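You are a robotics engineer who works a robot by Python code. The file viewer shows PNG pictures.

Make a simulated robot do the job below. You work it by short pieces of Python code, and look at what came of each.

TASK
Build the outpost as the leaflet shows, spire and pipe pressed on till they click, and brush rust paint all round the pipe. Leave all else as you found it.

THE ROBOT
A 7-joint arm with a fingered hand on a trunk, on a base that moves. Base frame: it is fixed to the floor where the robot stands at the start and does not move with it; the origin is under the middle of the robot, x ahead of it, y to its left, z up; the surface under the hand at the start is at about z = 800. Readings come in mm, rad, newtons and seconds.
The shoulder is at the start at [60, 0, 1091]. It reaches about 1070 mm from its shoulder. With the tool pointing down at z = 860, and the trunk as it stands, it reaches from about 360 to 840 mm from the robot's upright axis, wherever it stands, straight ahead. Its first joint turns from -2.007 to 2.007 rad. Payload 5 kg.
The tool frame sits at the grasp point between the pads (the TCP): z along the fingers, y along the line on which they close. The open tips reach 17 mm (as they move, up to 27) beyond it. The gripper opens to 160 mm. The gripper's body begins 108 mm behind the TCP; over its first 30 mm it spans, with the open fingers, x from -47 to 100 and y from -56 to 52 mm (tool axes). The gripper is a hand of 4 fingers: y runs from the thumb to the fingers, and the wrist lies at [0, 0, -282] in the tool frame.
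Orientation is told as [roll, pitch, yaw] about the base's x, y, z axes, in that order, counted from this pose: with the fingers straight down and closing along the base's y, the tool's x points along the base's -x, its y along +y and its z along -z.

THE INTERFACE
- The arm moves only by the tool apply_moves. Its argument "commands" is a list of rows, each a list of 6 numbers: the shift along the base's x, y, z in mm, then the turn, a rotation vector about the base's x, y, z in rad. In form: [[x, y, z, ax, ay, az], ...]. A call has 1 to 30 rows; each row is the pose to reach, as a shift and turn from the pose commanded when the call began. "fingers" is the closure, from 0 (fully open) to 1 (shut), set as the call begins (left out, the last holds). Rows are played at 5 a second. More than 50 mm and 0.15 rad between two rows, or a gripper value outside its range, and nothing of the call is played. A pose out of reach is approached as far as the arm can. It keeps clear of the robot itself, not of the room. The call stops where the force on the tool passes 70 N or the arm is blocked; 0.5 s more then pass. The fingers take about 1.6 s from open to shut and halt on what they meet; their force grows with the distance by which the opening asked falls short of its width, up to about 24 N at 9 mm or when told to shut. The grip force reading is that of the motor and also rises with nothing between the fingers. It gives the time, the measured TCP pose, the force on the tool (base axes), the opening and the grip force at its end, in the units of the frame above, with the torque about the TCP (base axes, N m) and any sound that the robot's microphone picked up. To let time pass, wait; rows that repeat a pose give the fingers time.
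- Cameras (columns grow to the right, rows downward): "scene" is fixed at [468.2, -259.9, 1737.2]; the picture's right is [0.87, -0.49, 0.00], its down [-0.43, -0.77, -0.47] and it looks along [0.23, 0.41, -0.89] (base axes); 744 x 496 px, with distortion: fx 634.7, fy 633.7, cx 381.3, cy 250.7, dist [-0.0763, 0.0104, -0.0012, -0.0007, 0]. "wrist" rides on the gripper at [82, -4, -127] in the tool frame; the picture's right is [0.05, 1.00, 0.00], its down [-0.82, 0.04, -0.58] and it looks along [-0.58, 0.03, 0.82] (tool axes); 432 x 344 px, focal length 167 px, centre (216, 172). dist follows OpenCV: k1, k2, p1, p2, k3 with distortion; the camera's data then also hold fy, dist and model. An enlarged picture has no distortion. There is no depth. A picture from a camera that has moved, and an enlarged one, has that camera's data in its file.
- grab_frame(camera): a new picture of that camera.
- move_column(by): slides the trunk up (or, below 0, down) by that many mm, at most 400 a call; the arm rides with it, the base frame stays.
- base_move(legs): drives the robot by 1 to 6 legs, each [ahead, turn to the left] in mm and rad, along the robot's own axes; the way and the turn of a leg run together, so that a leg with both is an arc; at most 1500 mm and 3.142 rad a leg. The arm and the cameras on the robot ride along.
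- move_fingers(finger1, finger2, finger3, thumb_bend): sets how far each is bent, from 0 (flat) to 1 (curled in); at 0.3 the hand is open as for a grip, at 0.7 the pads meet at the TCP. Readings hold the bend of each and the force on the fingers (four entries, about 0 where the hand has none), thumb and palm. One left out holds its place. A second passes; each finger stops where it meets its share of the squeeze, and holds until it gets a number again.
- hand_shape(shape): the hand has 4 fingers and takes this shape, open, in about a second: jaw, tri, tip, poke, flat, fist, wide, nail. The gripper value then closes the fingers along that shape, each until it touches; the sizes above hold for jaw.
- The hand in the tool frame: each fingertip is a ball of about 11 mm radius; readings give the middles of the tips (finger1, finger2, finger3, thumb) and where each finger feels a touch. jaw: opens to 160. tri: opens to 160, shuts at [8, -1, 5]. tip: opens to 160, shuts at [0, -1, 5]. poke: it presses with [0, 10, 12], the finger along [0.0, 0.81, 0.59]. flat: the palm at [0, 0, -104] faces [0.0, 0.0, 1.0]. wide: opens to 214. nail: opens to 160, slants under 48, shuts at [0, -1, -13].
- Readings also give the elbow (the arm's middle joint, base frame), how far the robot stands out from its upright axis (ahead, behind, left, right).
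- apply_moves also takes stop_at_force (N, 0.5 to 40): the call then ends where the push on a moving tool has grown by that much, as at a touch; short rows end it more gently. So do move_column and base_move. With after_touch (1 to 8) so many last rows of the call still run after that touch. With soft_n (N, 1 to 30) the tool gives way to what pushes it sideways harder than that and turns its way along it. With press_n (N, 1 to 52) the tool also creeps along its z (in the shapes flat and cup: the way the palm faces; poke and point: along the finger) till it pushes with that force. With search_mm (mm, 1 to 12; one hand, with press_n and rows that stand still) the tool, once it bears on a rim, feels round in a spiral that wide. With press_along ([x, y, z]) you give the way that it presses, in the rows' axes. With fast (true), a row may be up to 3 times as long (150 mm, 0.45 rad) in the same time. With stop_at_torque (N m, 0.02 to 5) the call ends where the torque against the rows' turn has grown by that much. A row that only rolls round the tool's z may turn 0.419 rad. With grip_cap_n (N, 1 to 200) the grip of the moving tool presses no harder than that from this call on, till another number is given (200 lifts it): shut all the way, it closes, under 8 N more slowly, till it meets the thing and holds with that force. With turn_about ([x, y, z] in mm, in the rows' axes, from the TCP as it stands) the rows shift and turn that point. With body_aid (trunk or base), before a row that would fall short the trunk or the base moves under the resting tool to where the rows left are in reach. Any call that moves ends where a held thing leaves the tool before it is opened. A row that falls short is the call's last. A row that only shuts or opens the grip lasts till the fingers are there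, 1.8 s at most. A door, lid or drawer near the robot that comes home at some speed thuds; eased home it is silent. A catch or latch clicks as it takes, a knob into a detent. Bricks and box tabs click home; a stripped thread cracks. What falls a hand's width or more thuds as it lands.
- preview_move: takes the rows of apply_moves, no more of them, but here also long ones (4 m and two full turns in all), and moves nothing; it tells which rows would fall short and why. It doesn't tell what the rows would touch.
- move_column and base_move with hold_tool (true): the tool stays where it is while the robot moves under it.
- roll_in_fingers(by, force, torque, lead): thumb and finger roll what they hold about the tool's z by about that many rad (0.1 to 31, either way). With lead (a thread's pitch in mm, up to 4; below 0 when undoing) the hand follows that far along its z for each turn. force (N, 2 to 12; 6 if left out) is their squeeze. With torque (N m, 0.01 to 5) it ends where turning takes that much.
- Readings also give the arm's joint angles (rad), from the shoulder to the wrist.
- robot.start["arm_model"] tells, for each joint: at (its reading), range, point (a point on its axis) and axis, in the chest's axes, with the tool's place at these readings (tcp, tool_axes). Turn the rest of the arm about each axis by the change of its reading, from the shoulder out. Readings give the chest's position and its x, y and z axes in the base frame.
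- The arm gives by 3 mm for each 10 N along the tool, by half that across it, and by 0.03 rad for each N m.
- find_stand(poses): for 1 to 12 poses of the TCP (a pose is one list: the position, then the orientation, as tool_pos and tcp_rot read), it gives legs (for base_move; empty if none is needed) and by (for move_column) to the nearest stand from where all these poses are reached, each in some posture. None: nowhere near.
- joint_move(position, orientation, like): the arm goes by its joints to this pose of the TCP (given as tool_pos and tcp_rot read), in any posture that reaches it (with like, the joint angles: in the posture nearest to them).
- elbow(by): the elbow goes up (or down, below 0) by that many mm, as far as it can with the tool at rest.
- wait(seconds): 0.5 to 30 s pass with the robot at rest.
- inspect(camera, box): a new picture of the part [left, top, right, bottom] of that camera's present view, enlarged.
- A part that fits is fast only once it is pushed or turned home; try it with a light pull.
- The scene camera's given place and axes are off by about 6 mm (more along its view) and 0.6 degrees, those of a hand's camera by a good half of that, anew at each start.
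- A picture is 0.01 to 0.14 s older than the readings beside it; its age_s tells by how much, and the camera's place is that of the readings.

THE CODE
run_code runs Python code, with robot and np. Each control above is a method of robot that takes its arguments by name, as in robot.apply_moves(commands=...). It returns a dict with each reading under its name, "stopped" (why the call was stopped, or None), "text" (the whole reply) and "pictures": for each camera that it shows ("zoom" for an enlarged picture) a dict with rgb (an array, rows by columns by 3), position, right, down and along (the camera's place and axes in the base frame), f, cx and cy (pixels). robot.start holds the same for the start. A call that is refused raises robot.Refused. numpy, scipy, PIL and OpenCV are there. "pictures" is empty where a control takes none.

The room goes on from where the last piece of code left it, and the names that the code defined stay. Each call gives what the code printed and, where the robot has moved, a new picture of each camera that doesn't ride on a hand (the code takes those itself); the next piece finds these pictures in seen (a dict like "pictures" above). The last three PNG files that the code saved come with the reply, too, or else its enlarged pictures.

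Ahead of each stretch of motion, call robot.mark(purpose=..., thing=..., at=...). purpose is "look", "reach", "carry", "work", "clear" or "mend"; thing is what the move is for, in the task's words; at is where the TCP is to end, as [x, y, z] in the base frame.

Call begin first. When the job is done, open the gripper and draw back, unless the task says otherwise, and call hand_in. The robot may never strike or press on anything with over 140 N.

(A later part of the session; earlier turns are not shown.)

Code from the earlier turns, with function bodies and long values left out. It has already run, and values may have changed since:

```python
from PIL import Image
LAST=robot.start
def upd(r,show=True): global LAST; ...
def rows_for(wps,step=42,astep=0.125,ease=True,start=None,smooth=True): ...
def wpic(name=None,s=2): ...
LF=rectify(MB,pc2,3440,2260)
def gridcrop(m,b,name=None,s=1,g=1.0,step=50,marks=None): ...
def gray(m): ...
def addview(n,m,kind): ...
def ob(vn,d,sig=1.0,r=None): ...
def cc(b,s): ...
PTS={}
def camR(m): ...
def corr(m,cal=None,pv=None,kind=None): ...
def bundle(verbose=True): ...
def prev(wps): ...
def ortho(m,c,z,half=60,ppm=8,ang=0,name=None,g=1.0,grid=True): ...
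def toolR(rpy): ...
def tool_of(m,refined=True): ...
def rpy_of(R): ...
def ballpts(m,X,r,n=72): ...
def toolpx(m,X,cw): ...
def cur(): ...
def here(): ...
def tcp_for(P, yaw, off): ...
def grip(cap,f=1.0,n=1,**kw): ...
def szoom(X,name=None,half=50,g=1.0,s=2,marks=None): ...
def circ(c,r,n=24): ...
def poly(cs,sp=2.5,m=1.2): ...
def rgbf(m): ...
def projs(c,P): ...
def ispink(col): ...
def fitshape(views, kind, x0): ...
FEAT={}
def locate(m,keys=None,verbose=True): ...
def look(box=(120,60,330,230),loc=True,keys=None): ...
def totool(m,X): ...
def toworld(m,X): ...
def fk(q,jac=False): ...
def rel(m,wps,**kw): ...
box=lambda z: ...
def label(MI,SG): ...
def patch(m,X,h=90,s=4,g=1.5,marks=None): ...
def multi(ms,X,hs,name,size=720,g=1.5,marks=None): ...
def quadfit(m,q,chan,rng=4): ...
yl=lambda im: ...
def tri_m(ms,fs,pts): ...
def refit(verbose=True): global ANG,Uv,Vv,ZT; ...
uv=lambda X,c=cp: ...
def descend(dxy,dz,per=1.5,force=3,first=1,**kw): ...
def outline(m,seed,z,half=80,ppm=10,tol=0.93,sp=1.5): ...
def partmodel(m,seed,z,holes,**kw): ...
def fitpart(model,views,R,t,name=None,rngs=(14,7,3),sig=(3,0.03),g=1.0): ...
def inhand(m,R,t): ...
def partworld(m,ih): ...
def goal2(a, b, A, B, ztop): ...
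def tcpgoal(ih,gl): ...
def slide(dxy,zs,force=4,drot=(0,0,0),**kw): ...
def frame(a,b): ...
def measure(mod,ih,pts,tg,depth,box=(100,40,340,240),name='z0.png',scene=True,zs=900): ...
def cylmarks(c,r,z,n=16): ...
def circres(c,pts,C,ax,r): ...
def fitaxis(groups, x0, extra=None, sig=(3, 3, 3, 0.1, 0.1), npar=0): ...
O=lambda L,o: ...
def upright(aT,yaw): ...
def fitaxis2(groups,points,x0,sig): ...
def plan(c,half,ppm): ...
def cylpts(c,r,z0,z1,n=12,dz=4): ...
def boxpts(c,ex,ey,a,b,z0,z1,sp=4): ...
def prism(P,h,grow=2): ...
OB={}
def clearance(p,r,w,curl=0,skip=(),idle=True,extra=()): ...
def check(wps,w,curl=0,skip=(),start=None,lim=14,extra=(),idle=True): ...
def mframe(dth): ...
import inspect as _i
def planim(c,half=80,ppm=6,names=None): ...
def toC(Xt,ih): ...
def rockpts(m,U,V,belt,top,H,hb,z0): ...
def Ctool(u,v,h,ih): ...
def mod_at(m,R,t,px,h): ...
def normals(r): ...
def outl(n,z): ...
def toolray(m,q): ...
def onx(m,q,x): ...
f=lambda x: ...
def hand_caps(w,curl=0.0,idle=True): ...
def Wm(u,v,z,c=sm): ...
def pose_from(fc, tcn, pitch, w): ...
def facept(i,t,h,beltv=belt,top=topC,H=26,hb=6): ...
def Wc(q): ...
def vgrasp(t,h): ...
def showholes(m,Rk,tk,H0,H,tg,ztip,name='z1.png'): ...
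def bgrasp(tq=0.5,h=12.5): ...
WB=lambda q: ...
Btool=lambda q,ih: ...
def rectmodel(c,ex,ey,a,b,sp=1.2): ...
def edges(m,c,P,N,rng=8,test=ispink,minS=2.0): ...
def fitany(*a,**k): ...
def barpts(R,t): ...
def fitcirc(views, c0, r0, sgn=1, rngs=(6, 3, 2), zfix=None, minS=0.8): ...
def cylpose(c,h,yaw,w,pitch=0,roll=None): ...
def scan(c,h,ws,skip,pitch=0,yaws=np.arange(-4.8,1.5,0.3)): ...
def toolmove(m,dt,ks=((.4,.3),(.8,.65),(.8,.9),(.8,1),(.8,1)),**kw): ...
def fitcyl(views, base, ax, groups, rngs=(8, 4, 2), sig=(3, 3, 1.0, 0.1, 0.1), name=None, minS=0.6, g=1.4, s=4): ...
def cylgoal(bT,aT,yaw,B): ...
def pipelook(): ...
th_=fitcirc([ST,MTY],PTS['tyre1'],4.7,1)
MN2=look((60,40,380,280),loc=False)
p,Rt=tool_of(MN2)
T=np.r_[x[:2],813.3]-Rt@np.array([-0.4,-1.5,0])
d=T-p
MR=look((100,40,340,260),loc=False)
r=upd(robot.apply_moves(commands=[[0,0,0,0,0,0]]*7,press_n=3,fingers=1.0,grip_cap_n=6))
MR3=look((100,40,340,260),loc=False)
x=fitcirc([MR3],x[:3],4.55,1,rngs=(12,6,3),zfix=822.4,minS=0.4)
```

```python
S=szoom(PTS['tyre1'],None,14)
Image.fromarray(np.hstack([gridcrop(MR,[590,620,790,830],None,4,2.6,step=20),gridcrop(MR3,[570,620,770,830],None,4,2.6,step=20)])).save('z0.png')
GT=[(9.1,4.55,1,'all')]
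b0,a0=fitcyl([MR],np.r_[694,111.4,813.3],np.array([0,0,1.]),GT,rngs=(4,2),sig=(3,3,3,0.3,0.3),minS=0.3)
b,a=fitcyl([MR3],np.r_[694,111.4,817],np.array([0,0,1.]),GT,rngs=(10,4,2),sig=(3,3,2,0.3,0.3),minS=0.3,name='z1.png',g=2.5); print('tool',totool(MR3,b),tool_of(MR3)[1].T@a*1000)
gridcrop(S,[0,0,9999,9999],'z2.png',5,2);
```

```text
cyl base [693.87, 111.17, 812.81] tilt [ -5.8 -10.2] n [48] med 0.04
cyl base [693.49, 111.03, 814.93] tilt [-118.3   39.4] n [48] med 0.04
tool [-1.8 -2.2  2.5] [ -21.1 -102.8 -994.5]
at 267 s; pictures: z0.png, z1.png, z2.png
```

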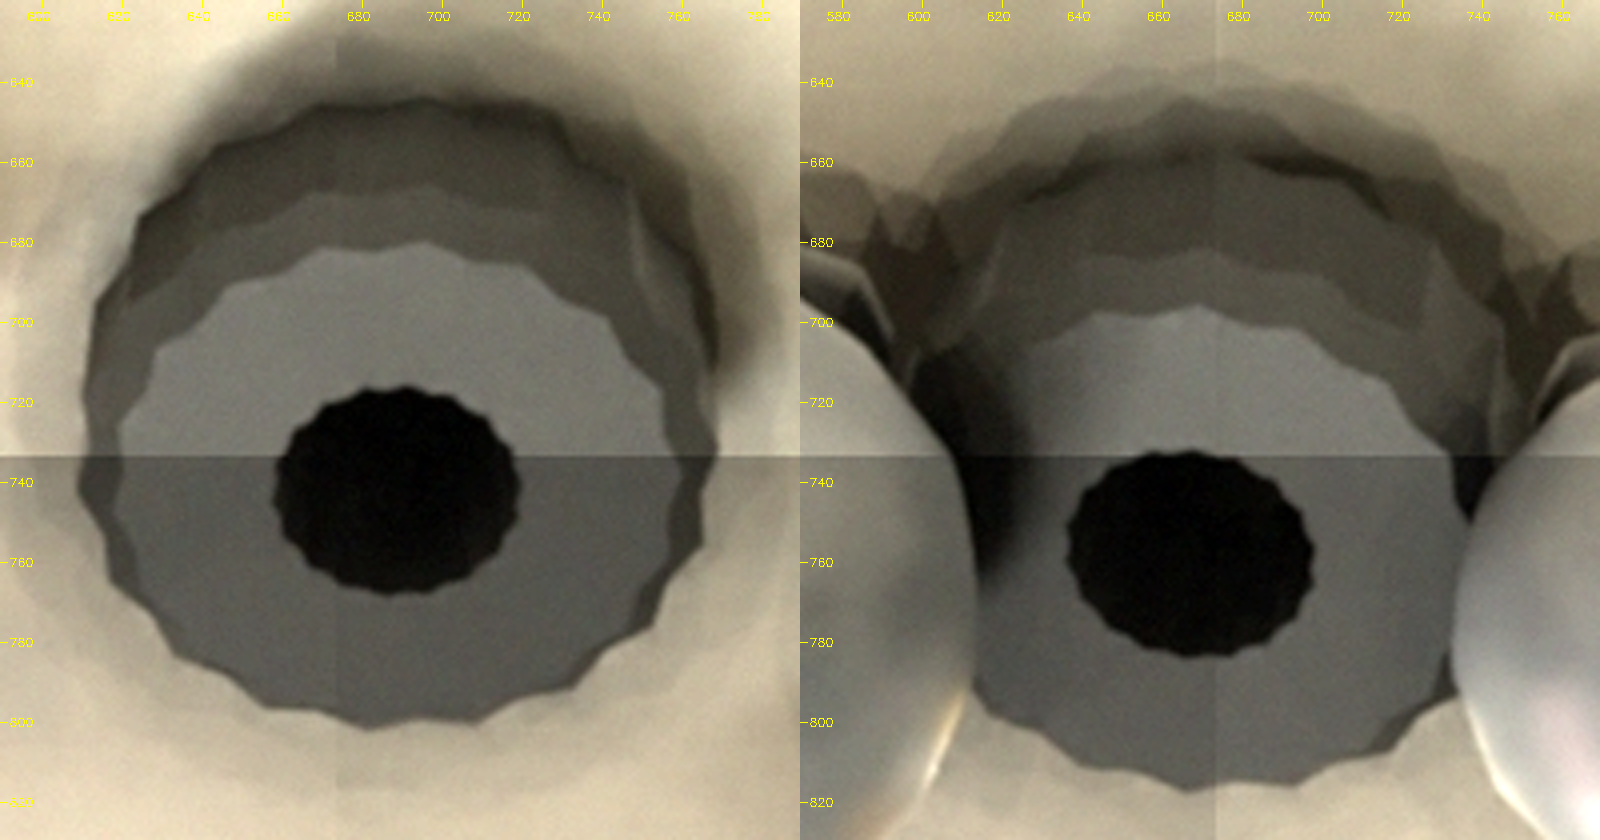

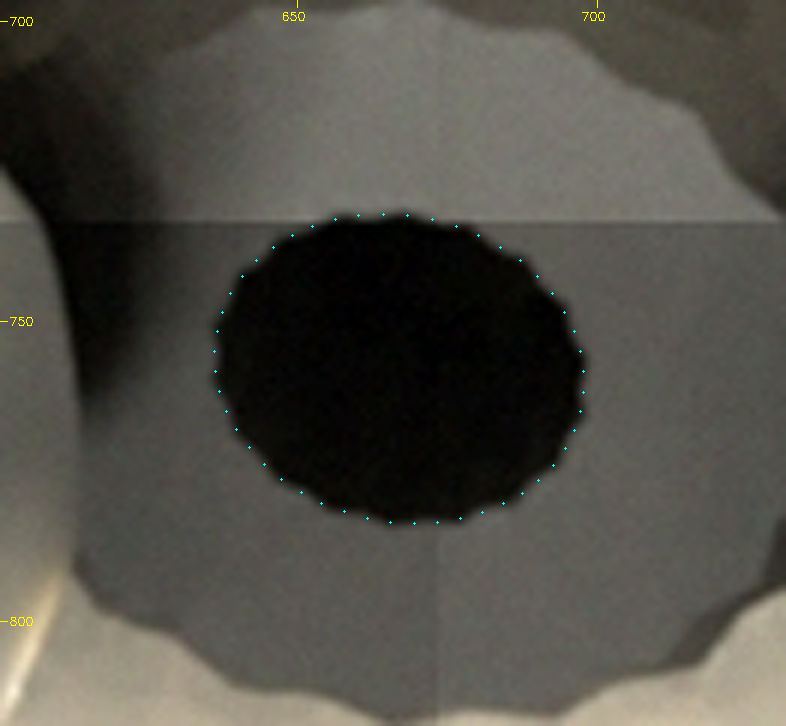

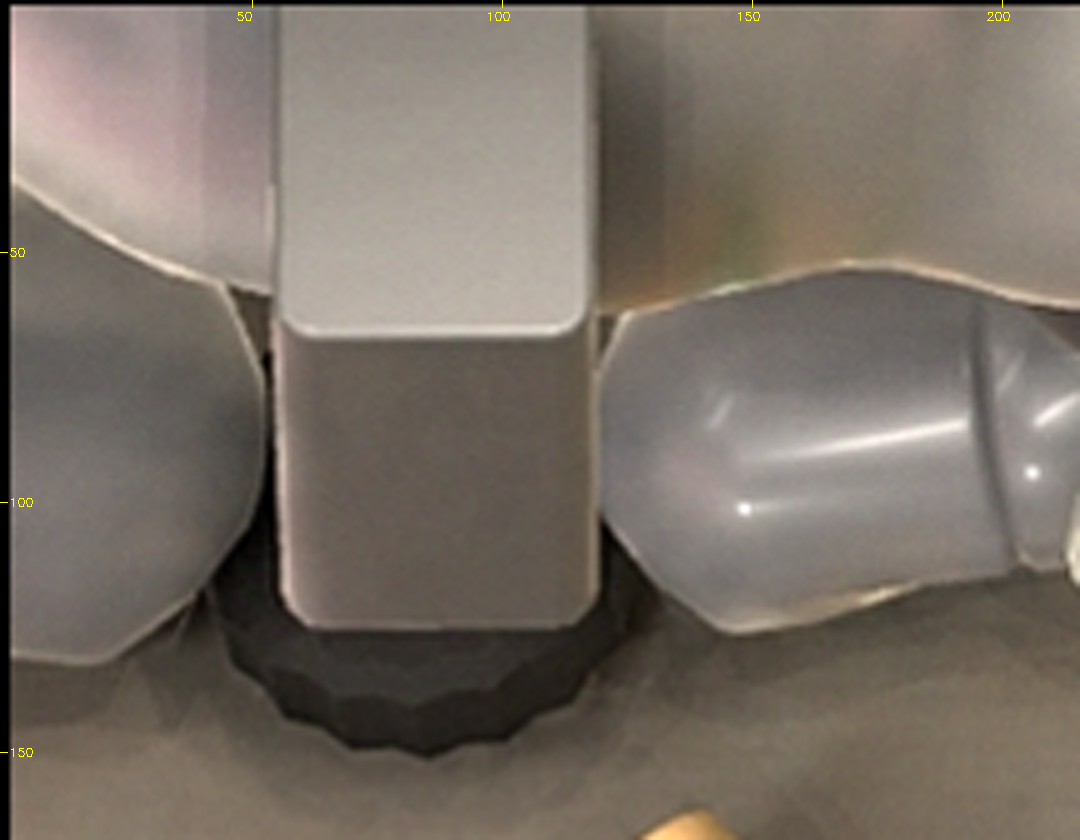

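```python
print(LAST['text'])
m=look((120,60,330,260),loc=False)
gridcrop(m,[0,0,9999,9999],'a.png',0.8,1.2,100)
sc=robot.grab_frame(camera='scene')['pictures']['scene']
Image.fromarray(sc['rgb']).resize((1488,992),Image.LANCZOS).save('b.png')
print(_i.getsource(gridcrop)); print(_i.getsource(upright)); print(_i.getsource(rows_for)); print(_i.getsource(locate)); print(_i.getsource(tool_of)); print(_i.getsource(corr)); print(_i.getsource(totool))
print(type(LF))
```

```text
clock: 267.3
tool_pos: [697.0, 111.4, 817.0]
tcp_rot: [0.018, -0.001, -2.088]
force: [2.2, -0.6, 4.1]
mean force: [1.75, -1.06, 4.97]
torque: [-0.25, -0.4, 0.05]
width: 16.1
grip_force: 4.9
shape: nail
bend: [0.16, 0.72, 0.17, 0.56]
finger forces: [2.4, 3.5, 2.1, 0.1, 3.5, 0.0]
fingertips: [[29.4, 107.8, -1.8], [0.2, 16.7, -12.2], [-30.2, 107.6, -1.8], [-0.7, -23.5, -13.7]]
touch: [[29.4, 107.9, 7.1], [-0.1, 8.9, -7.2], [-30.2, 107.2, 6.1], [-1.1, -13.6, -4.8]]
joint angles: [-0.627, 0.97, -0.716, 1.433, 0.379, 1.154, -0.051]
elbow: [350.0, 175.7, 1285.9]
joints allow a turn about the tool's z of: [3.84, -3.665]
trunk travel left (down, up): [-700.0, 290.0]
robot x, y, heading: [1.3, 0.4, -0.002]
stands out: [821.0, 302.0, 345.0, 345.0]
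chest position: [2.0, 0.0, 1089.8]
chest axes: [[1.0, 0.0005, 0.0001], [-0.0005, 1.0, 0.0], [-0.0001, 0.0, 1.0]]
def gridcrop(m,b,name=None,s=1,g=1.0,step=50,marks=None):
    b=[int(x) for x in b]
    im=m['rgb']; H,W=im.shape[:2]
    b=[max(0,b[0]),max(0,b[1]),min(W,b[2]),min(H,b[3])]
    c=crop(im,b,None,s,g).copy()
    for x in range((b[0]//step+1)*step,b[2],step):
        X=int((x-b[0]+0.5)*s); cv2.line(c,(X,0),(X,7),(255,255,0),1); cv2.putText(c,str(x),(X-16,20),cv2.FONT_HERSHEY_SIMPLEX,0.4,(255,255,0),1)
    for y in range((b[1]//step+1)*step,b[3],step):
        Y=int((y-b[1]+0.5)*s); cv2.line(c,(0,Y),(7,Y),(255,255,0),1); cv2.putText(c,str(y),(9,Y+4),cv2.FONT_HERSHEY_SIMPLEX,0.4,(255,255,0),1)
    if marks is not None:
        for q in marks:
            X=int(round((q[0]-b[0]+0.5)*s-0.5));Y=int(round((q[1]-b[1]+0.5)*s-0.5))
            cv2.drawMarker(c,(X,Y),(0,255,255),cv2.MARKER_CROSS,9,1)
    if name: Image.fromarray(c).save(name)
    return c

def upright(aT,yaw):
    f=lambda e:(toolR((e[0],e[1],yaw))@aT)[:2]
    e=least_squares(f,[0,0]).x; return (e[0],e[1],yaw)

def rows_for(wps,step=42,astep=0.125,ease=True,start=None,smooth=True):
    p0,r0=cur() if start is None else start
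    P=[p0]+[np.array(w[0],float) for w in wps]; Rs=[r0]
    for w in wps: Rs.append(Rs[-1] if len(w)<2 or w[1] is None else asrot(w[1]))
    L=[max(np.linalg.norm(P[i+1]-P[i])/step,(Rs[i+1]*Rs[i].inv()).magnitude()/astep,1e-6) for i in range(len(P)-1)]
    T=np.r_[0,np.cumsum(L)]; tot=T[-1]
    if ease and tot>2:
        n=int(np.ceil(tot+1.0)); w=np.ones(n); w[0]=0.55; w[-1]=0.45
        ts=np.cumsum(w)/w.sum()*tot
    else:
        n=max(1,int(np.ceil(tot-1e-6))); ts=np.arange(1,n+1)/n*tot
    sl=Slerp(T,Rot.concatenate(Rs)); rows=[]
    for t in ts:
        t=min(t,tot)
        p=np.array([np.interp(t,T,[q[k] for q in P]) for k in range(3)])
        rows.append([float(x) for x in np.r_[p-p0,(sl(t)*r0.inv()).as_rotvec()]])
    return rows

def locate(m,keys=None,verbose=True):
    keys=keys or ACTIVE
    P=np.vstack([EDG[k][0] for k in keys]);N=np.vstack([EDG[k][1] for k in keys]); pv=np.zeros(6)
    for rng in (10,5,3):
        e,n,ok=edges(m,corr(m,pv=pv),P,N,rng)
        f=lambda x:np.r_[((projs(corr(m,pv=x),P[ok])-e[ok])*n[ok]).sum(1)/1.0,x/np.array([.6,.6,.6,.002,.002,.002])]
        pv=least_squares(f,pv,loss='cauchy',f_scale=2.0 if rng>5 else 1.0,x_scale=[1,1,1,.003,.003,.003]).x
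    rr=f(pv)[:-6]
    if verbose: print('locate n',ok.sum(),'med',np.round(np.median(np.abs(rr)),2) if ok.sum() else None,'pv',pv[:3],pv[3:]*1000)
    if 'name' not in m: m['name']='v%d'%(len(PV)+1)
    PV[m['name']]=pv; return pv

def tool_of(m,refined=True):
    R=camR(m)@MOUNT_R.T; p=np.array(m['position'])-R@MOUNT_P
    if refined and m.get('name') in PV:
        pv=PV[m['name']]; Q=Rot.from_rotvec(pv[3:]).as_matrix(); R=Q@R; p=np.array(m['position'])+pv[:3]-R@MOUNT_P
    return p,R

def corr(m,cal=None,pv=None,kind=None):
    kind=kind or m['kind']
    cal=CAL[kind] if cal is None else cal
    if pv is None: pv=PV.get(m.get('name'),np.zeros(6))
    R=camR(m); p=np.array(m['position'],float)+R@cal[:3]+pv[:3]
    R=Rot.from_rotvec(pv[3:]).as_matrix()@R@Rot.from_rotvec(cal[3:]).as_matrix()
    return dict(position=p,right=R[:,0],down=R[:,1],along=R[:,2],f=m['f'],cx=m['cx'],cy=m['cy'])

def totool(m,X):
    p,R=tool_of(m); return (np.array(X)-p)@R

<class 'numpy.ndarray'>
at 267 s; pictures: a.png, b.png
```

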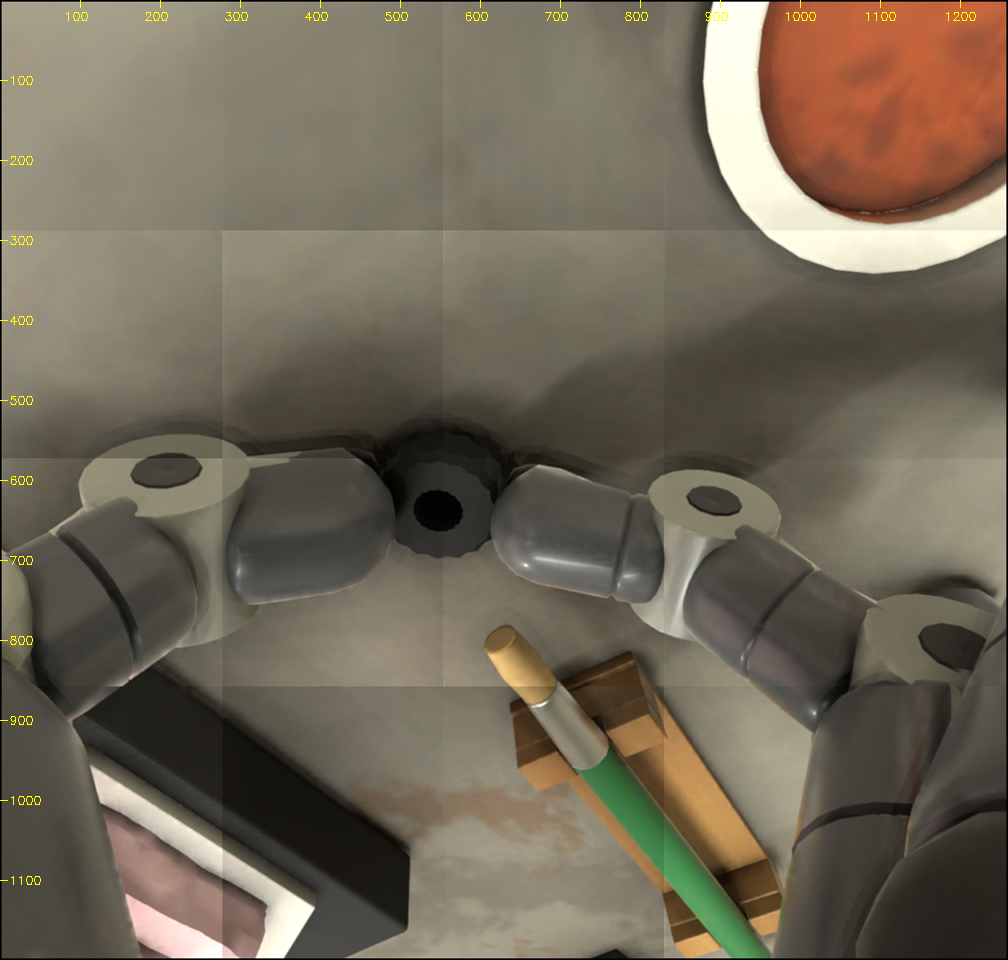

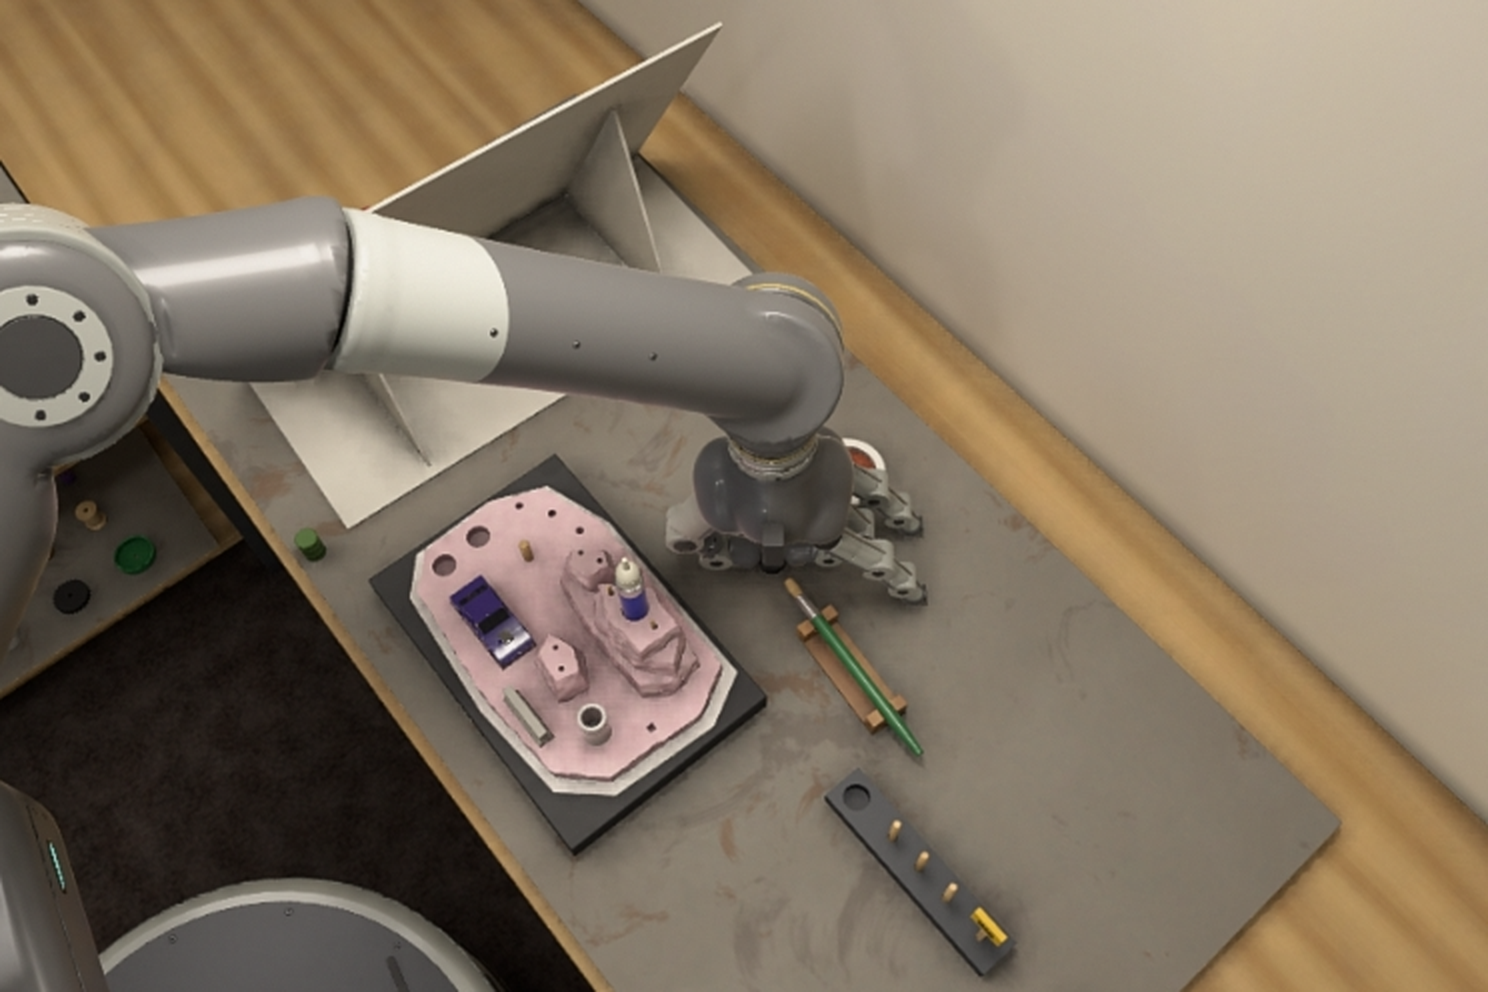

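```python
Image.fromarray(LF).save('lf.png'); print(LF.shape)
robot.mark(purpose='carry',thing='first tyre',at=[523,188,859])
r=upd(robot.apply_moves(commands=[[0,0,z,0,0,0] for z in (3,9,17,25)]))
print(r['fingertips'],r['touch'],r['bend'])
m=look((150,110,270,220),loc=False); MT1=m
gridcrop(m,[0,0,9999,9999],'a.png',1.3,1.6,100)
```

```text
(2260, 3440, 3)
t 268.5 pos [696.6, 114.6, 839.4] rot [0.002, -0.001, -2.089] F [-0.2, -0.5, 0.2] w 16.0 ff [0.0, 3.5, 0.0, 0.1, 3.4, 0.0] stop None
    ['touch: [-, [0.4, 9.4, -7.2], -, [-0.8, -13.5, -5.2]]', "joints allow a turn about the tool's z of: [3.84, -3.665]"]
[[30.0, 104.5, -0.4], [0.2, 16.7, -12.2], [-30.2, 103.9, -0.7], [-0.7, -23.5, -13.7]] [None, [0.4, 9.4, -7.2], None, [-0.8, -13.5, -5.2]] [0.19, 0.72, 0.19, 0.56]
at 269 s; pictures: scene, a.png
```

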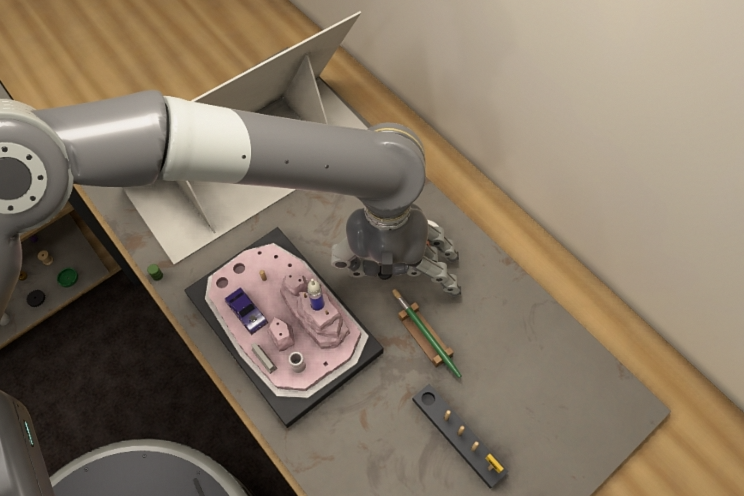

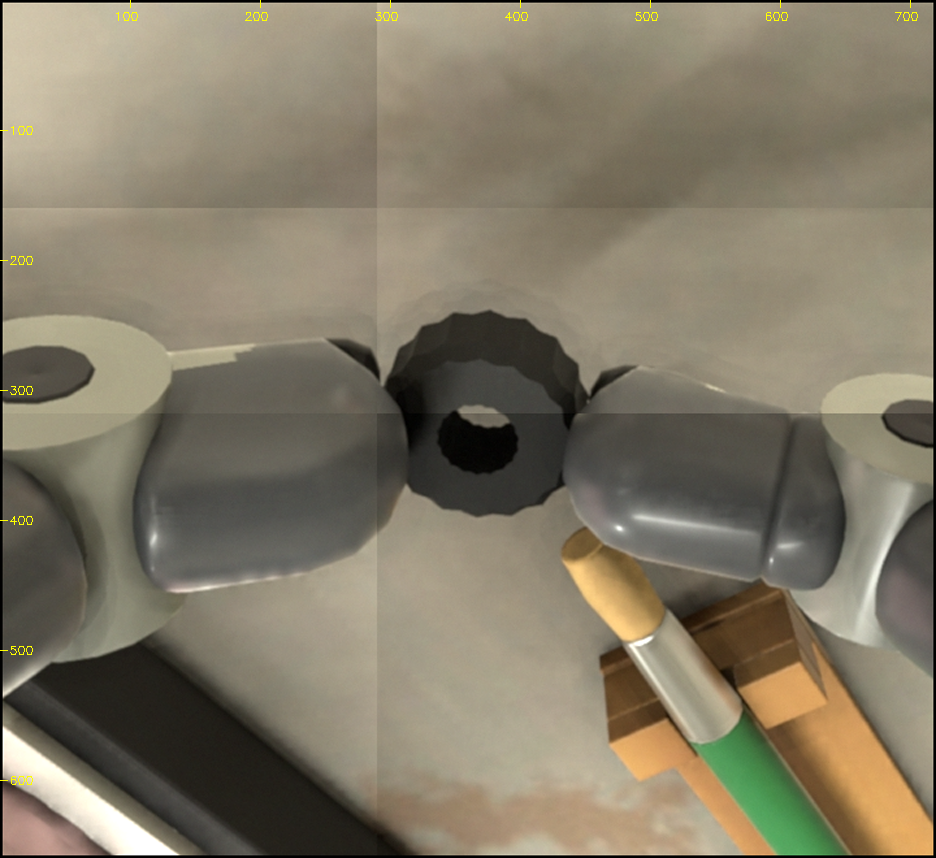

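View lf.png

```text
The path lf.png is not an absolute path, it should start with `/`. Maybe you meant /lf.png?
```

```python
import os; print(os.getcwd())
Image.fromarray(LF).resize((1720,1130),Image.LANCZOS).save('lf2.png')
p,R=tool_of(MT1)
print(b,a)
GT2=[(9.1,4.55,1,'all'),(0,4.55,-1,'far'),(0,11.7,1,'near'),(9.1,9.9,1,'far')]
bw,aw=fitcyl([MT1],p+R@np.array(b),R@np.array(a),GT2,rngs=(8,4,3),sig=(3,3,1.0,0.15,0.15),name='a.png',minS=0.3,g=2.0)
print(totool(MT1,bw),aw@R)
gridcrop(MT1,[270,220,480,420],'b.png',4.5,2.2,20)
```

```text
/workdir/runs/start0
[693.5 111.  814.9] [-0.1  0.   1. ]
Traceback (most recent call last):
  File "code181", line 7, in <module>
    bw,aw=fitcyl([MT1],p+R@np.array(b),R@np.array(a),GT2,rngs=(8,4,3),sig=(3,3,1.0,0.15,0.15),name='a.png',minS=0.3,g=2.0)
          ~~~~~~^^^^^^^^^^^^^^^^^^^^^^^^^^^^^^^^^^^^^^^^^^^^^^^^^^^^^^^^^^^^^^^^^^^^^^^^^^^^^^^^^^^^^^^^^^^^^^^^^^^^^^^^^^
  File "code163", line 24, in fitcyl
    s_=least_squares(lambda x:np.r_[(lambda r:np.sign(r)*np.sqrt(np.log1p(r*r/(rng/2)**2))*(rng/2))(f(x)),(x-x0)/np.array(sig)],x,x_scale=[1,1,1,.02,.02]); x=s_.x
  File "code163", line 24, in <lambda>
    s_=least_squares(lambda x:np.r_[(lambda r:np.sign(r)*np.sqrt(np.log1p(r*r/(rng/2)**2))*(rng/2))(f(x)),(x-x0)/np.array(sig)],x,x_scale=[1,1,1,.02,.02]); x=s_.x
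                                                                                                    ~^^^
  File "code163", line 23, in f
    a=ring(x,0,1,4)[2]; return np.concatenate([circres(c,e,x[:3]+a*h,a,r_)/0.1 for c,e,h,r_ in E if len(e)])
                               ~~~~~~~~~~~~~~^^^^^^^^^^^^^^^^^^^^^^^^^^^^^^^^^^^^^^^^^^^^^^^^^^^^^^^^^^^^^^^
ValueError: need at least one array to concatenate
at 269 s; pictures: lf2.png
```

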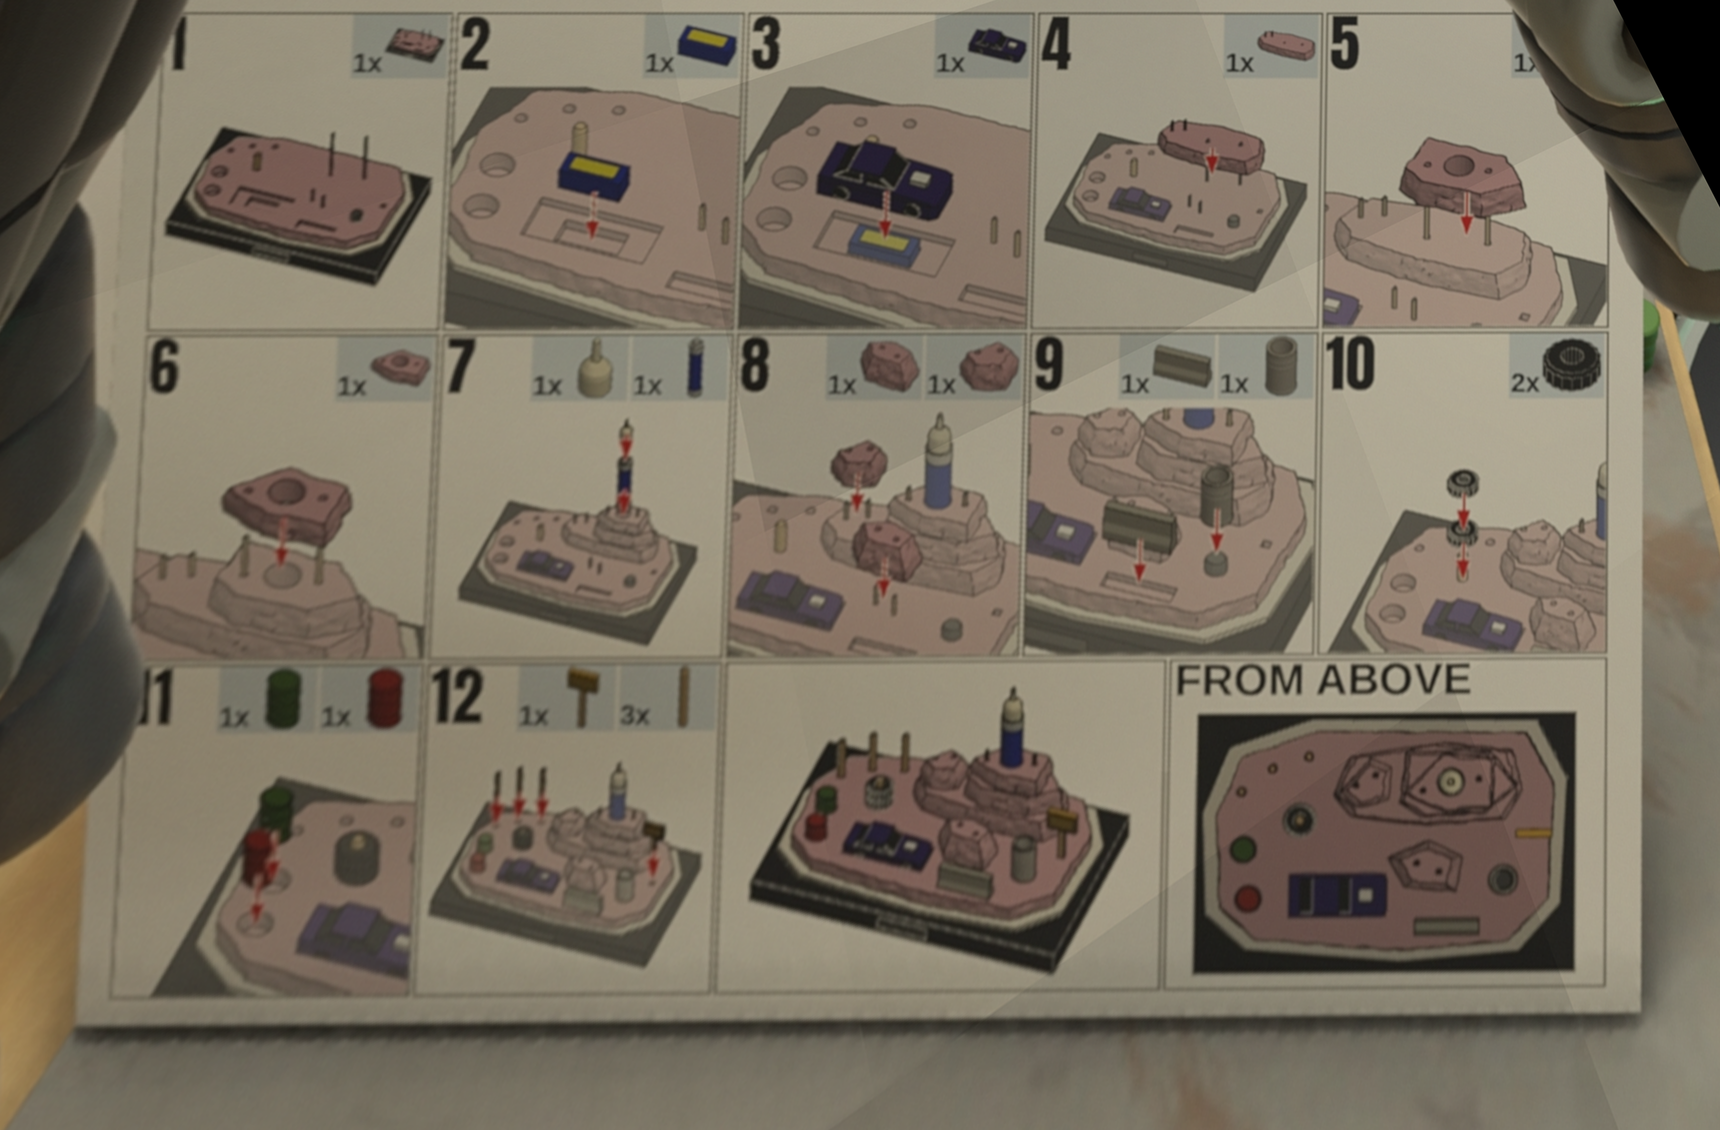

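```python
p,R=tool_of(MT1)
b0=np.array([-1.8,-2.2,2.5]); a0=np.array([-0.02,-0.10,-0.995])
GT2=[(9.1,4.55,1,'all'),(0,4.55,-1,'far'),(0,11.7,1,'near'),(9.1,11.7,1,'far')]
bw,aw=fitcyl([MT1],p+R@b0,R@a0,GT2,rngs=(8,4,3),sig=(3,3,1.0,0.15,0.15),name='a.png',minS=0.3,g=2.0)
print(totool(MT1,bw),aw@R)
gridcrop(MT1,[270,220,480,420],'b.png',4.5,2.2,20)
```

```text
cyl base [691.55, 112.32, 836.7] tilt [-141.8  -13.3] n [47, 19, 17, 14] med 0.11
[-2.7 -2.2  4.2] [-0.1 -0.1 -1. ]
at 269 s; pictures: a.png, b.png
```

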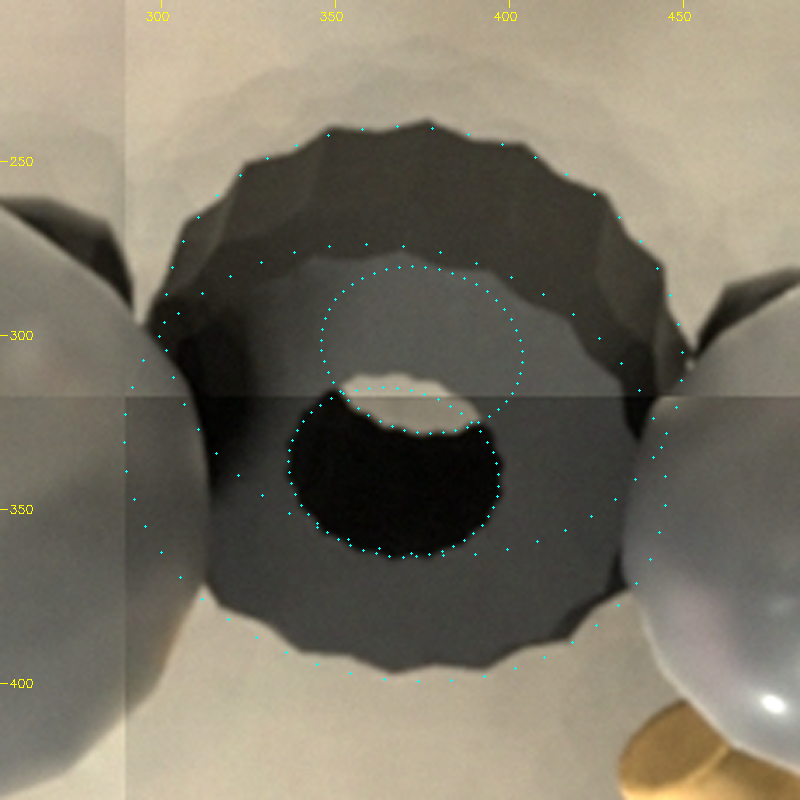

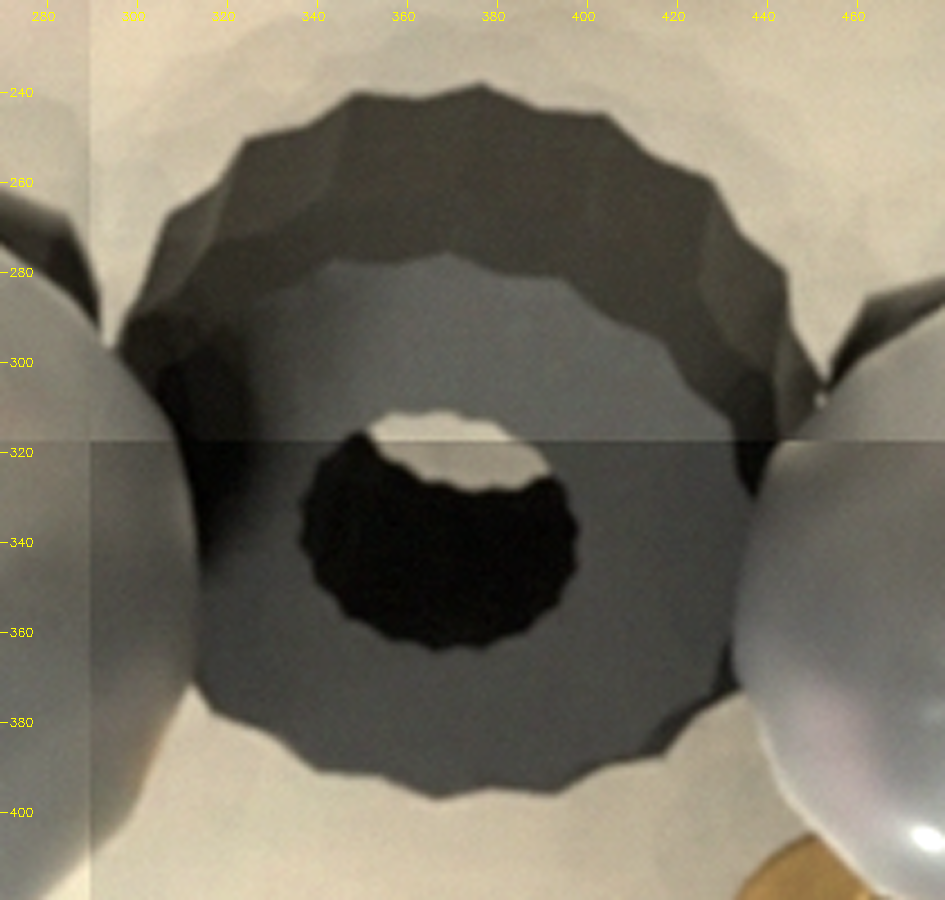

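```python
bT=totool(MT1,bw); aT=aw@R; print(np.round(bT,2).tolist(),np.round(aT,3).tolist())
print(list(OB.keys()))
MN=look((90,110,390,300),loc=False)
gridcrop(MN,[0,0,9999,9999],'a.png',0.8,1.3,100)
```

```text
[-2.7, -2.2, 4.24] [-0.079, -0.113, -0.99]
['tower', 'slab', 'rockD', 'rockA', 'dowels', 'tpost', 'car', 'base', 'plinth', 'post1', 'post2', 'post3', 'sign', 'rack', 'pipe', 'tyre1', 'tyre2', 'dish', 'rockB', 'barrier', 'brush', 'panel', 'gussets', 'wall', 'rockC']
at 269 s; pictures: a.png
```

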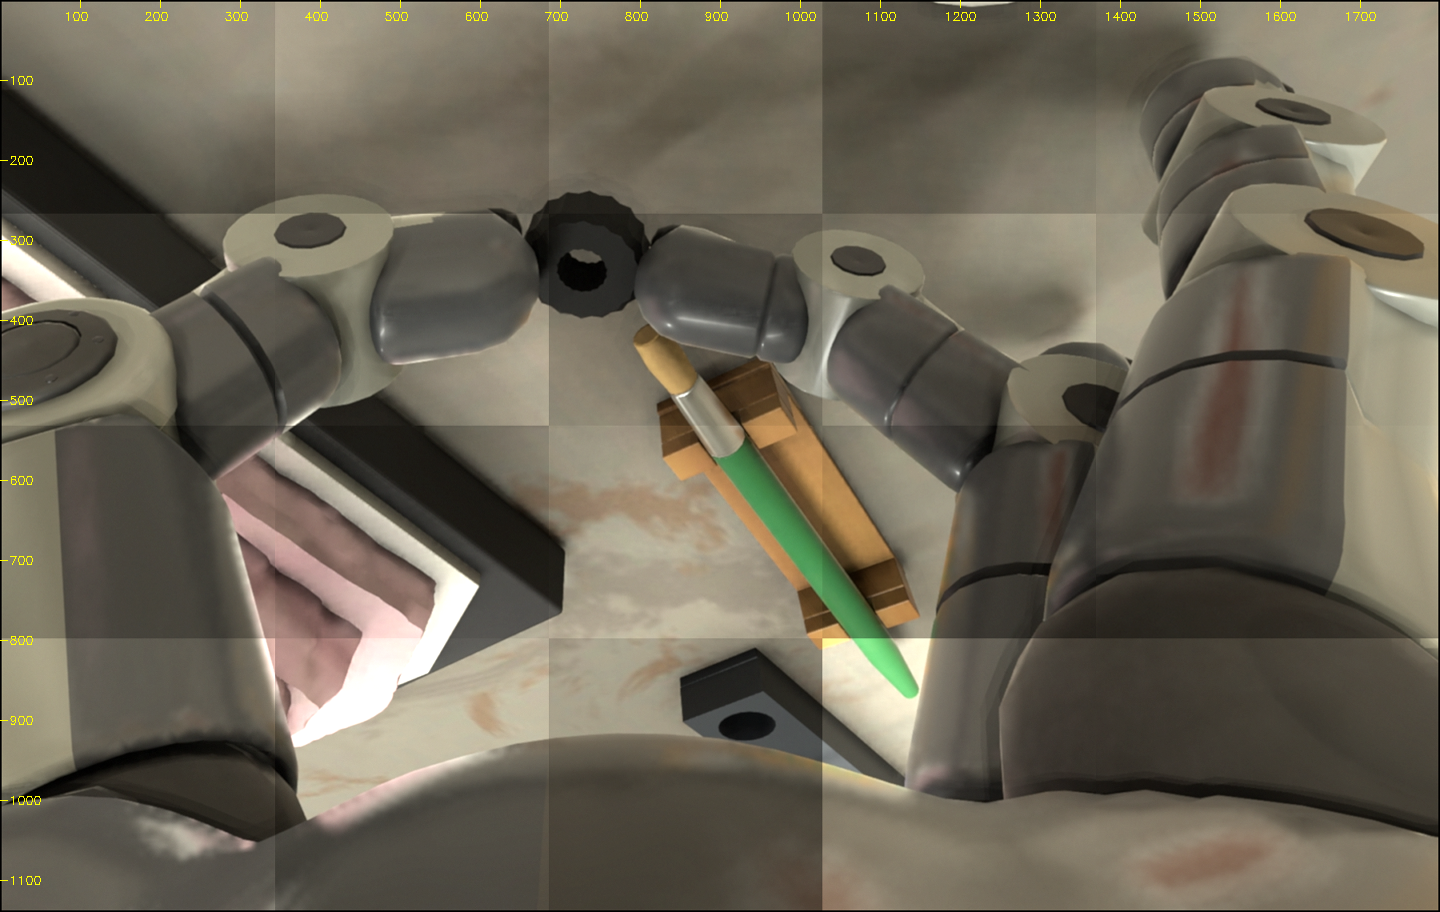

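```python
def ray_tool(m,uv):
    c=corr(m); p,R=tool_of(m); d=c['along']+c['right']*(uv[0]-c['cx'])/c['f']+c['down']*(uv[1]-c['cy'])/c['f']
    return (c['position']-p)@R, d@R
def atx(m,uv,x):
    o,d=ray_tool(m,uv); return o+d*(x-o[0])/d[0]
for nm,uv in dict(thDIP=(388,287),thDIPl=(280,305),thDIPr=(490,280),thDIPtop=(400,243),thMCP=(45,440),fDIP=(1073,327),fDIPl=(992,320),fDIPr=(1154,345),fDIPtop=(1060,288),fPIP=(1385,508)).items():
    print(nm,[np.round(atx(MN,uv,x),1).tolist() for x in (11,13,15)])
```

```text
thDIP [[11.0, -47.0, -17.8], [13.0, -45.7, -21.1], [15.0, -44.4, -24.5]]
thDIPl [[11.0, -58.6, -23.3], [13.0, -57.0, -26.4], [15.0, -55.4, -29.6]]
thDIPr [[11.0, -34.6, -14.9], [13.0, -33.7, -18.3], [15.0, -32.7, -21.7]]
thDIPtop [[11.0, -48.9, -5.9], [13.0, -47.5, -9.6], [15.0, -46.2, -13.3]]
thMCP [[11.0, -71.6, -50.6], [13.0, -69.6, -53.0], [15.0, -67.5, -55.3]]
fDIP [[11.0, 41.5, -20.2], [13.0, 40.1, -23.5], [15.0, 38.8, -26.7]]
fDIPl [[11.0, 31.1, -19.4], [13.0, 30.0, -22.7], [15.0, 29.0, -25.9]]
fDIPr [[11.0, 50.9, -23.7], [13.0, 49.3, -26.9], [15.0, 47.7, -30.0]]
fDIPtop [[11.0, 42.3, -10.2], [13.0, 40.9, -13.7], [15.0, 39.6, -17.3]]
fPIP [[11.0, 65.4, -53.1], [13.0, 63.4, -55.3], [15.0, 61.3, -57.6]]
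at 269 s; pictures: none, as the robot has not moved
```

```python
tip_caps=hand_caps if hand_caps.__name__=='hand_caps' and 'SHAPE' not in globals() else tip_caps
SHAPE='nail'
def nail_caps(w,curl=0.0,idle=True):
    d=(w-16)/2
    f=[np.array([0,16.7+d*1.2,-12.2]),np.array([0,41.5+d*1.15,-20.2]),np.array([0,65+d*.7,-53.]),np.array([0,35,-105.])]
    t=[np.array([0,-23.5-d*.85,-13.7]),np.array([0,-46.5-d*.9,-19]),np.array([0,-71-d*.6,-52]),np.array([0,-35,-120.])]
    caps=[('f2tip',f[0],f[1],11.5),('f2mid',f[1],f[2],12.5),('f2prox',f[2],f[3],14),('thtip',t[0],t[1],13.5),('thmid',t[1],t[2],14),('thprox',t[2],t[3],18)]
    caps+=[('thnail',t[0]+[-5,8,12.5],t[0]+[5,8,12.5],1.5),('fnail',f[0]+[-4,-6,11],f[0]+[4,-6,11],1.5)]
    if idle: caps+=[c for c in tip_caps(w,curl,True) if c[0].startswith('idle')]
    caps+=[('wrist',np.array([0,0,-170.]),np.array([0,0,-270.]),52)]
    return caps
def hand_caps(w,curl=0.0,idle=True): return (nail_caps if SHAPE=='nail' else tip_caps)(w,curl,idle)
Tt=np.array([522.7,188.4]); print(FEAT.keys(), {k:v for k,v in PTS.items() if k.startswith('T')})
for zb in (858,863):
  print('zb',zb)
  for yaw in np.arange(-2.2,1.2,0.2):
    p,rp=cylgoal(bT,aT,yaw,np.r_[Tt,zb]); cl={}
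    for w,cu in ((16,1.3),(16,1.65),(30,0)):
        for n,v in clearance(p,rp,w,cu,skip=('tpost','tyre1')).items():
            if n not in cl or v[0]<cl[n][0]: cl[n]=v
    print('%.1f'%yaw,[(n,round(float(v[0]),1),v[1]) for n,v in sorted(cl.items(),key=lambda kv:kv[1][0])[:4]])
im,px=planim(np.r_[Tt,855],110,4); Image.fromarray(im).save('a.png')
```

```text
dict_keys(['h1', 'h2', 'h3', 'hg', 'hr', 'sq', 'car', 'slot']) {'Tt': array([522.9, 188.2, 878.7])}
zb 858
-2.2 [('slab', -12.6, 'idlem-30'), ('rockD', -12.4, 'idlem-30'), ('base', -10.1, 'idle-30'), ('rockB', -4.2, 'f2mid')]
-2.0 [('base', -8.8, 'idle-30'), ('slab', 0.1, 'f2mid'), ('plinth', 0.3, 'idle-30'), ('rockD', 2.4, 'idlem-30')]
-1.8 [('base', -4.3, 'idle-30'), ('plinth', 1.0, 'idle-30'), ('slab', 9.7, 'f2tip'), ('car', 9.8, 'thtip')]
-1.6 [('base', 4.2, 'fnail'), ('car', 6.8, 'thtip'), ('plinth', 9.0, 'idle-30'), ('slab', 15.4, 'f2tip')]
-1.4 [('base', 4.0, 'fnail'), ('car', 4.1, 'thtip'), ('plinth', 15.2, 'idle30'), ('slab', 19.8, 'f2tip')]
-1.2 [('car', 0.0, 'thtip'), ('base', 3.8, 'fnail'), ('plinth', 7.6, 'idle30'), ('slab', 23.7, 'f2tip')]
-1.0 [('plinth', -2.4, 'idle30'), ('car', -0.5, 'thtip'), ('base', 1.0, 'idle30'), ('slab', 27.3, 'f2tip')]
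-0.8 [('plinth', -1.4, 'idle30'), ('car', 0.4, 'thtip'), ('base', 3.9, 'fnail'), ('slab', 26.3, 'thtip')]
-0.6 [('car', 2.1, 'thtip'), ('base', 3.8, 'fnail'), ('plinth', 8.4, 'idle-30'), ('slab', 22.2, 'thtip')]
-0.4 [('base', 0.2, 'idle-30'), ('plinth', 0.6, 'idle-30'), ('car', 4.9, 'thmid'), ('slab', 16.8, 'thtip')]
-0.2 [('plinth', 2.1, 'idle-30'), ('base', 4.1, 'fnail'), ('slab', 10.4, 'thtip'), ('car', 10.7, 'thtip')]
0.0 [('slab', 3.6, 'thtip'), ('base', 4.2, 'fnail'), ('rockB', 9.7, 'thmid'), ('plinth', 10.3, 'idle-30')]
0.2 [('slab', -2.4, 'thtip'), ('rockB', 1.6, 'thtip'), ('base', 4.0, 'fnail'), ('rockA', 10.6, 'thprox')]
0.4 [('rockB', -7.0, 'thtip'), ('slab', -5.3, 'thtip'), ('rockA', 0.9, 'thprox'), ('base', 3.9, 'fnail')]
0.6 [('rockB', -13.6, 'thmid'), ('slab', -6.4, 'thtip'), ('plinth', -3.7, 'idle30'), ('rockA', -0.9, 'thprox')]
0.8 [('rockB', -12.9, 'thmid'), ('slab', -7.3, 'thtip'), ('base', -6.7, 'idle30'), ('plinth', -4.4, 'idle30')]
1.0 [('rockB', -11.1, 'thtip'), ('slab', -6.8, 'thtip'), ('plinth', -4.8, 'idle30'), ('base', 0.8, 'idle30')]
zb 863
-2.2 [('rockD', -12.7, 'idlem-30'), ('base', -10.4, 'idle-30'), ('slab', -10.3, 'idle-30'), ('rockB', -4.2, 'f2mid')]
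-2.0 [('base', -9.5, 'idle-30'), ('slab', 1.4, 'f2mid'), ('rockD', 2.8, 'idlem-30'), ('rockB', 4.0, 'f2tip')]
-1.8 [('base', -3.8, 'idle-30'), ('plinth', 5.6, 'idle-30'), ('slab', 10.2, 'f2tip'), ('rockB', 10.7, 'f2tip')]
-1.6 [('base', 7.6, 'idle-30'), ('car', 11.4, 'thtip'), ('plinth', 12.1, 'idle-30'), ('slab', 15.9, 'f2tip')]
-1.4 [('car', 7.7, 'thtip'), ('base', 8.9, 'fnail'), ('plinth', 16.9, 'idle30'), ('slab', 20.3, 'f2tip')]
-1.2 [('car', 4.5, 'thtip'), ('base', 7.4, 'idle30'), ('plinth', 9.8, 'idle30'), ('slab', 24.2, 'f2tip')]
-1.0 [('base', 1.4, 'idle30'), ('plinth', 1.6, 'idle30'), ('car', 4.1, 'thtip'), ('slab', 27.8, 'f2tip')]
-0.8 [('plinth', 2.3, 'idle30'), ('car', 4.9, 'thtip'), ('base', 8.9, 'fnail'), ('slab', 27.0, 'thtip')]
-0.6 [('car', 6.6, 'thtip'), ('base', 6.6, 'idle-30'), ('plinth', 10.5, 'idle30'), ('slab', 23.1, 'thtip')]
-0.4 [('base', 0.9, 'idle-30'), ('plinth', 5.3, 'idle-30'), ('car', 9.3, 'thtip'), ('slab', 18.1, 'thtip')]
-0.2 [('plinth', 6.4, 'idle-30'), ('base', 9.1, 'fnail'), ('slab', 12.2, 'thtip'), ('car', 13.9, 'thtip')]
0.0 [('slab', 6.4, 'thtip'), ('base', 9.1, 'fnail'), ('rockB', 10.7, 'thtip'), ('plinth', 13.3, 'idle-30')]
0.2 [('slab', 1.6, 'thtip'), ('rockB', 2.8, 'thmid'), ('base', 9.0, 'fnail'), ('rockA', 12.7, 'thprox')]
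0.4 [('rockB', -5.9, 'thmid'), ('slab', -0.6, 'thtip'), ('rockA', 4.0, 'thprox'), ('dowels', 6.8, 'thprox')]
0.6 [('rockB', -13.2, 'thmid'), ('slab', -1.8, 'thtip'), ('plinth', 0.8, 'idle30'), ('rockA', 2.4, 'thprox')]
0.8 [('rockB', -13.1, 'thmid'), ('base', -5.9, 'idle30'), ('slab', -2.7, 'thtip'), ('plinth', 0.3, 'idle30')]
1.0 [('rockB', -10.1, 'thmid'), ('slab', -2.3, 'thtip'), ('plinth', 0.1, 'idle30'), ('base', 1.1, 'idle30')]
at 269 s; pictures: a.png
```

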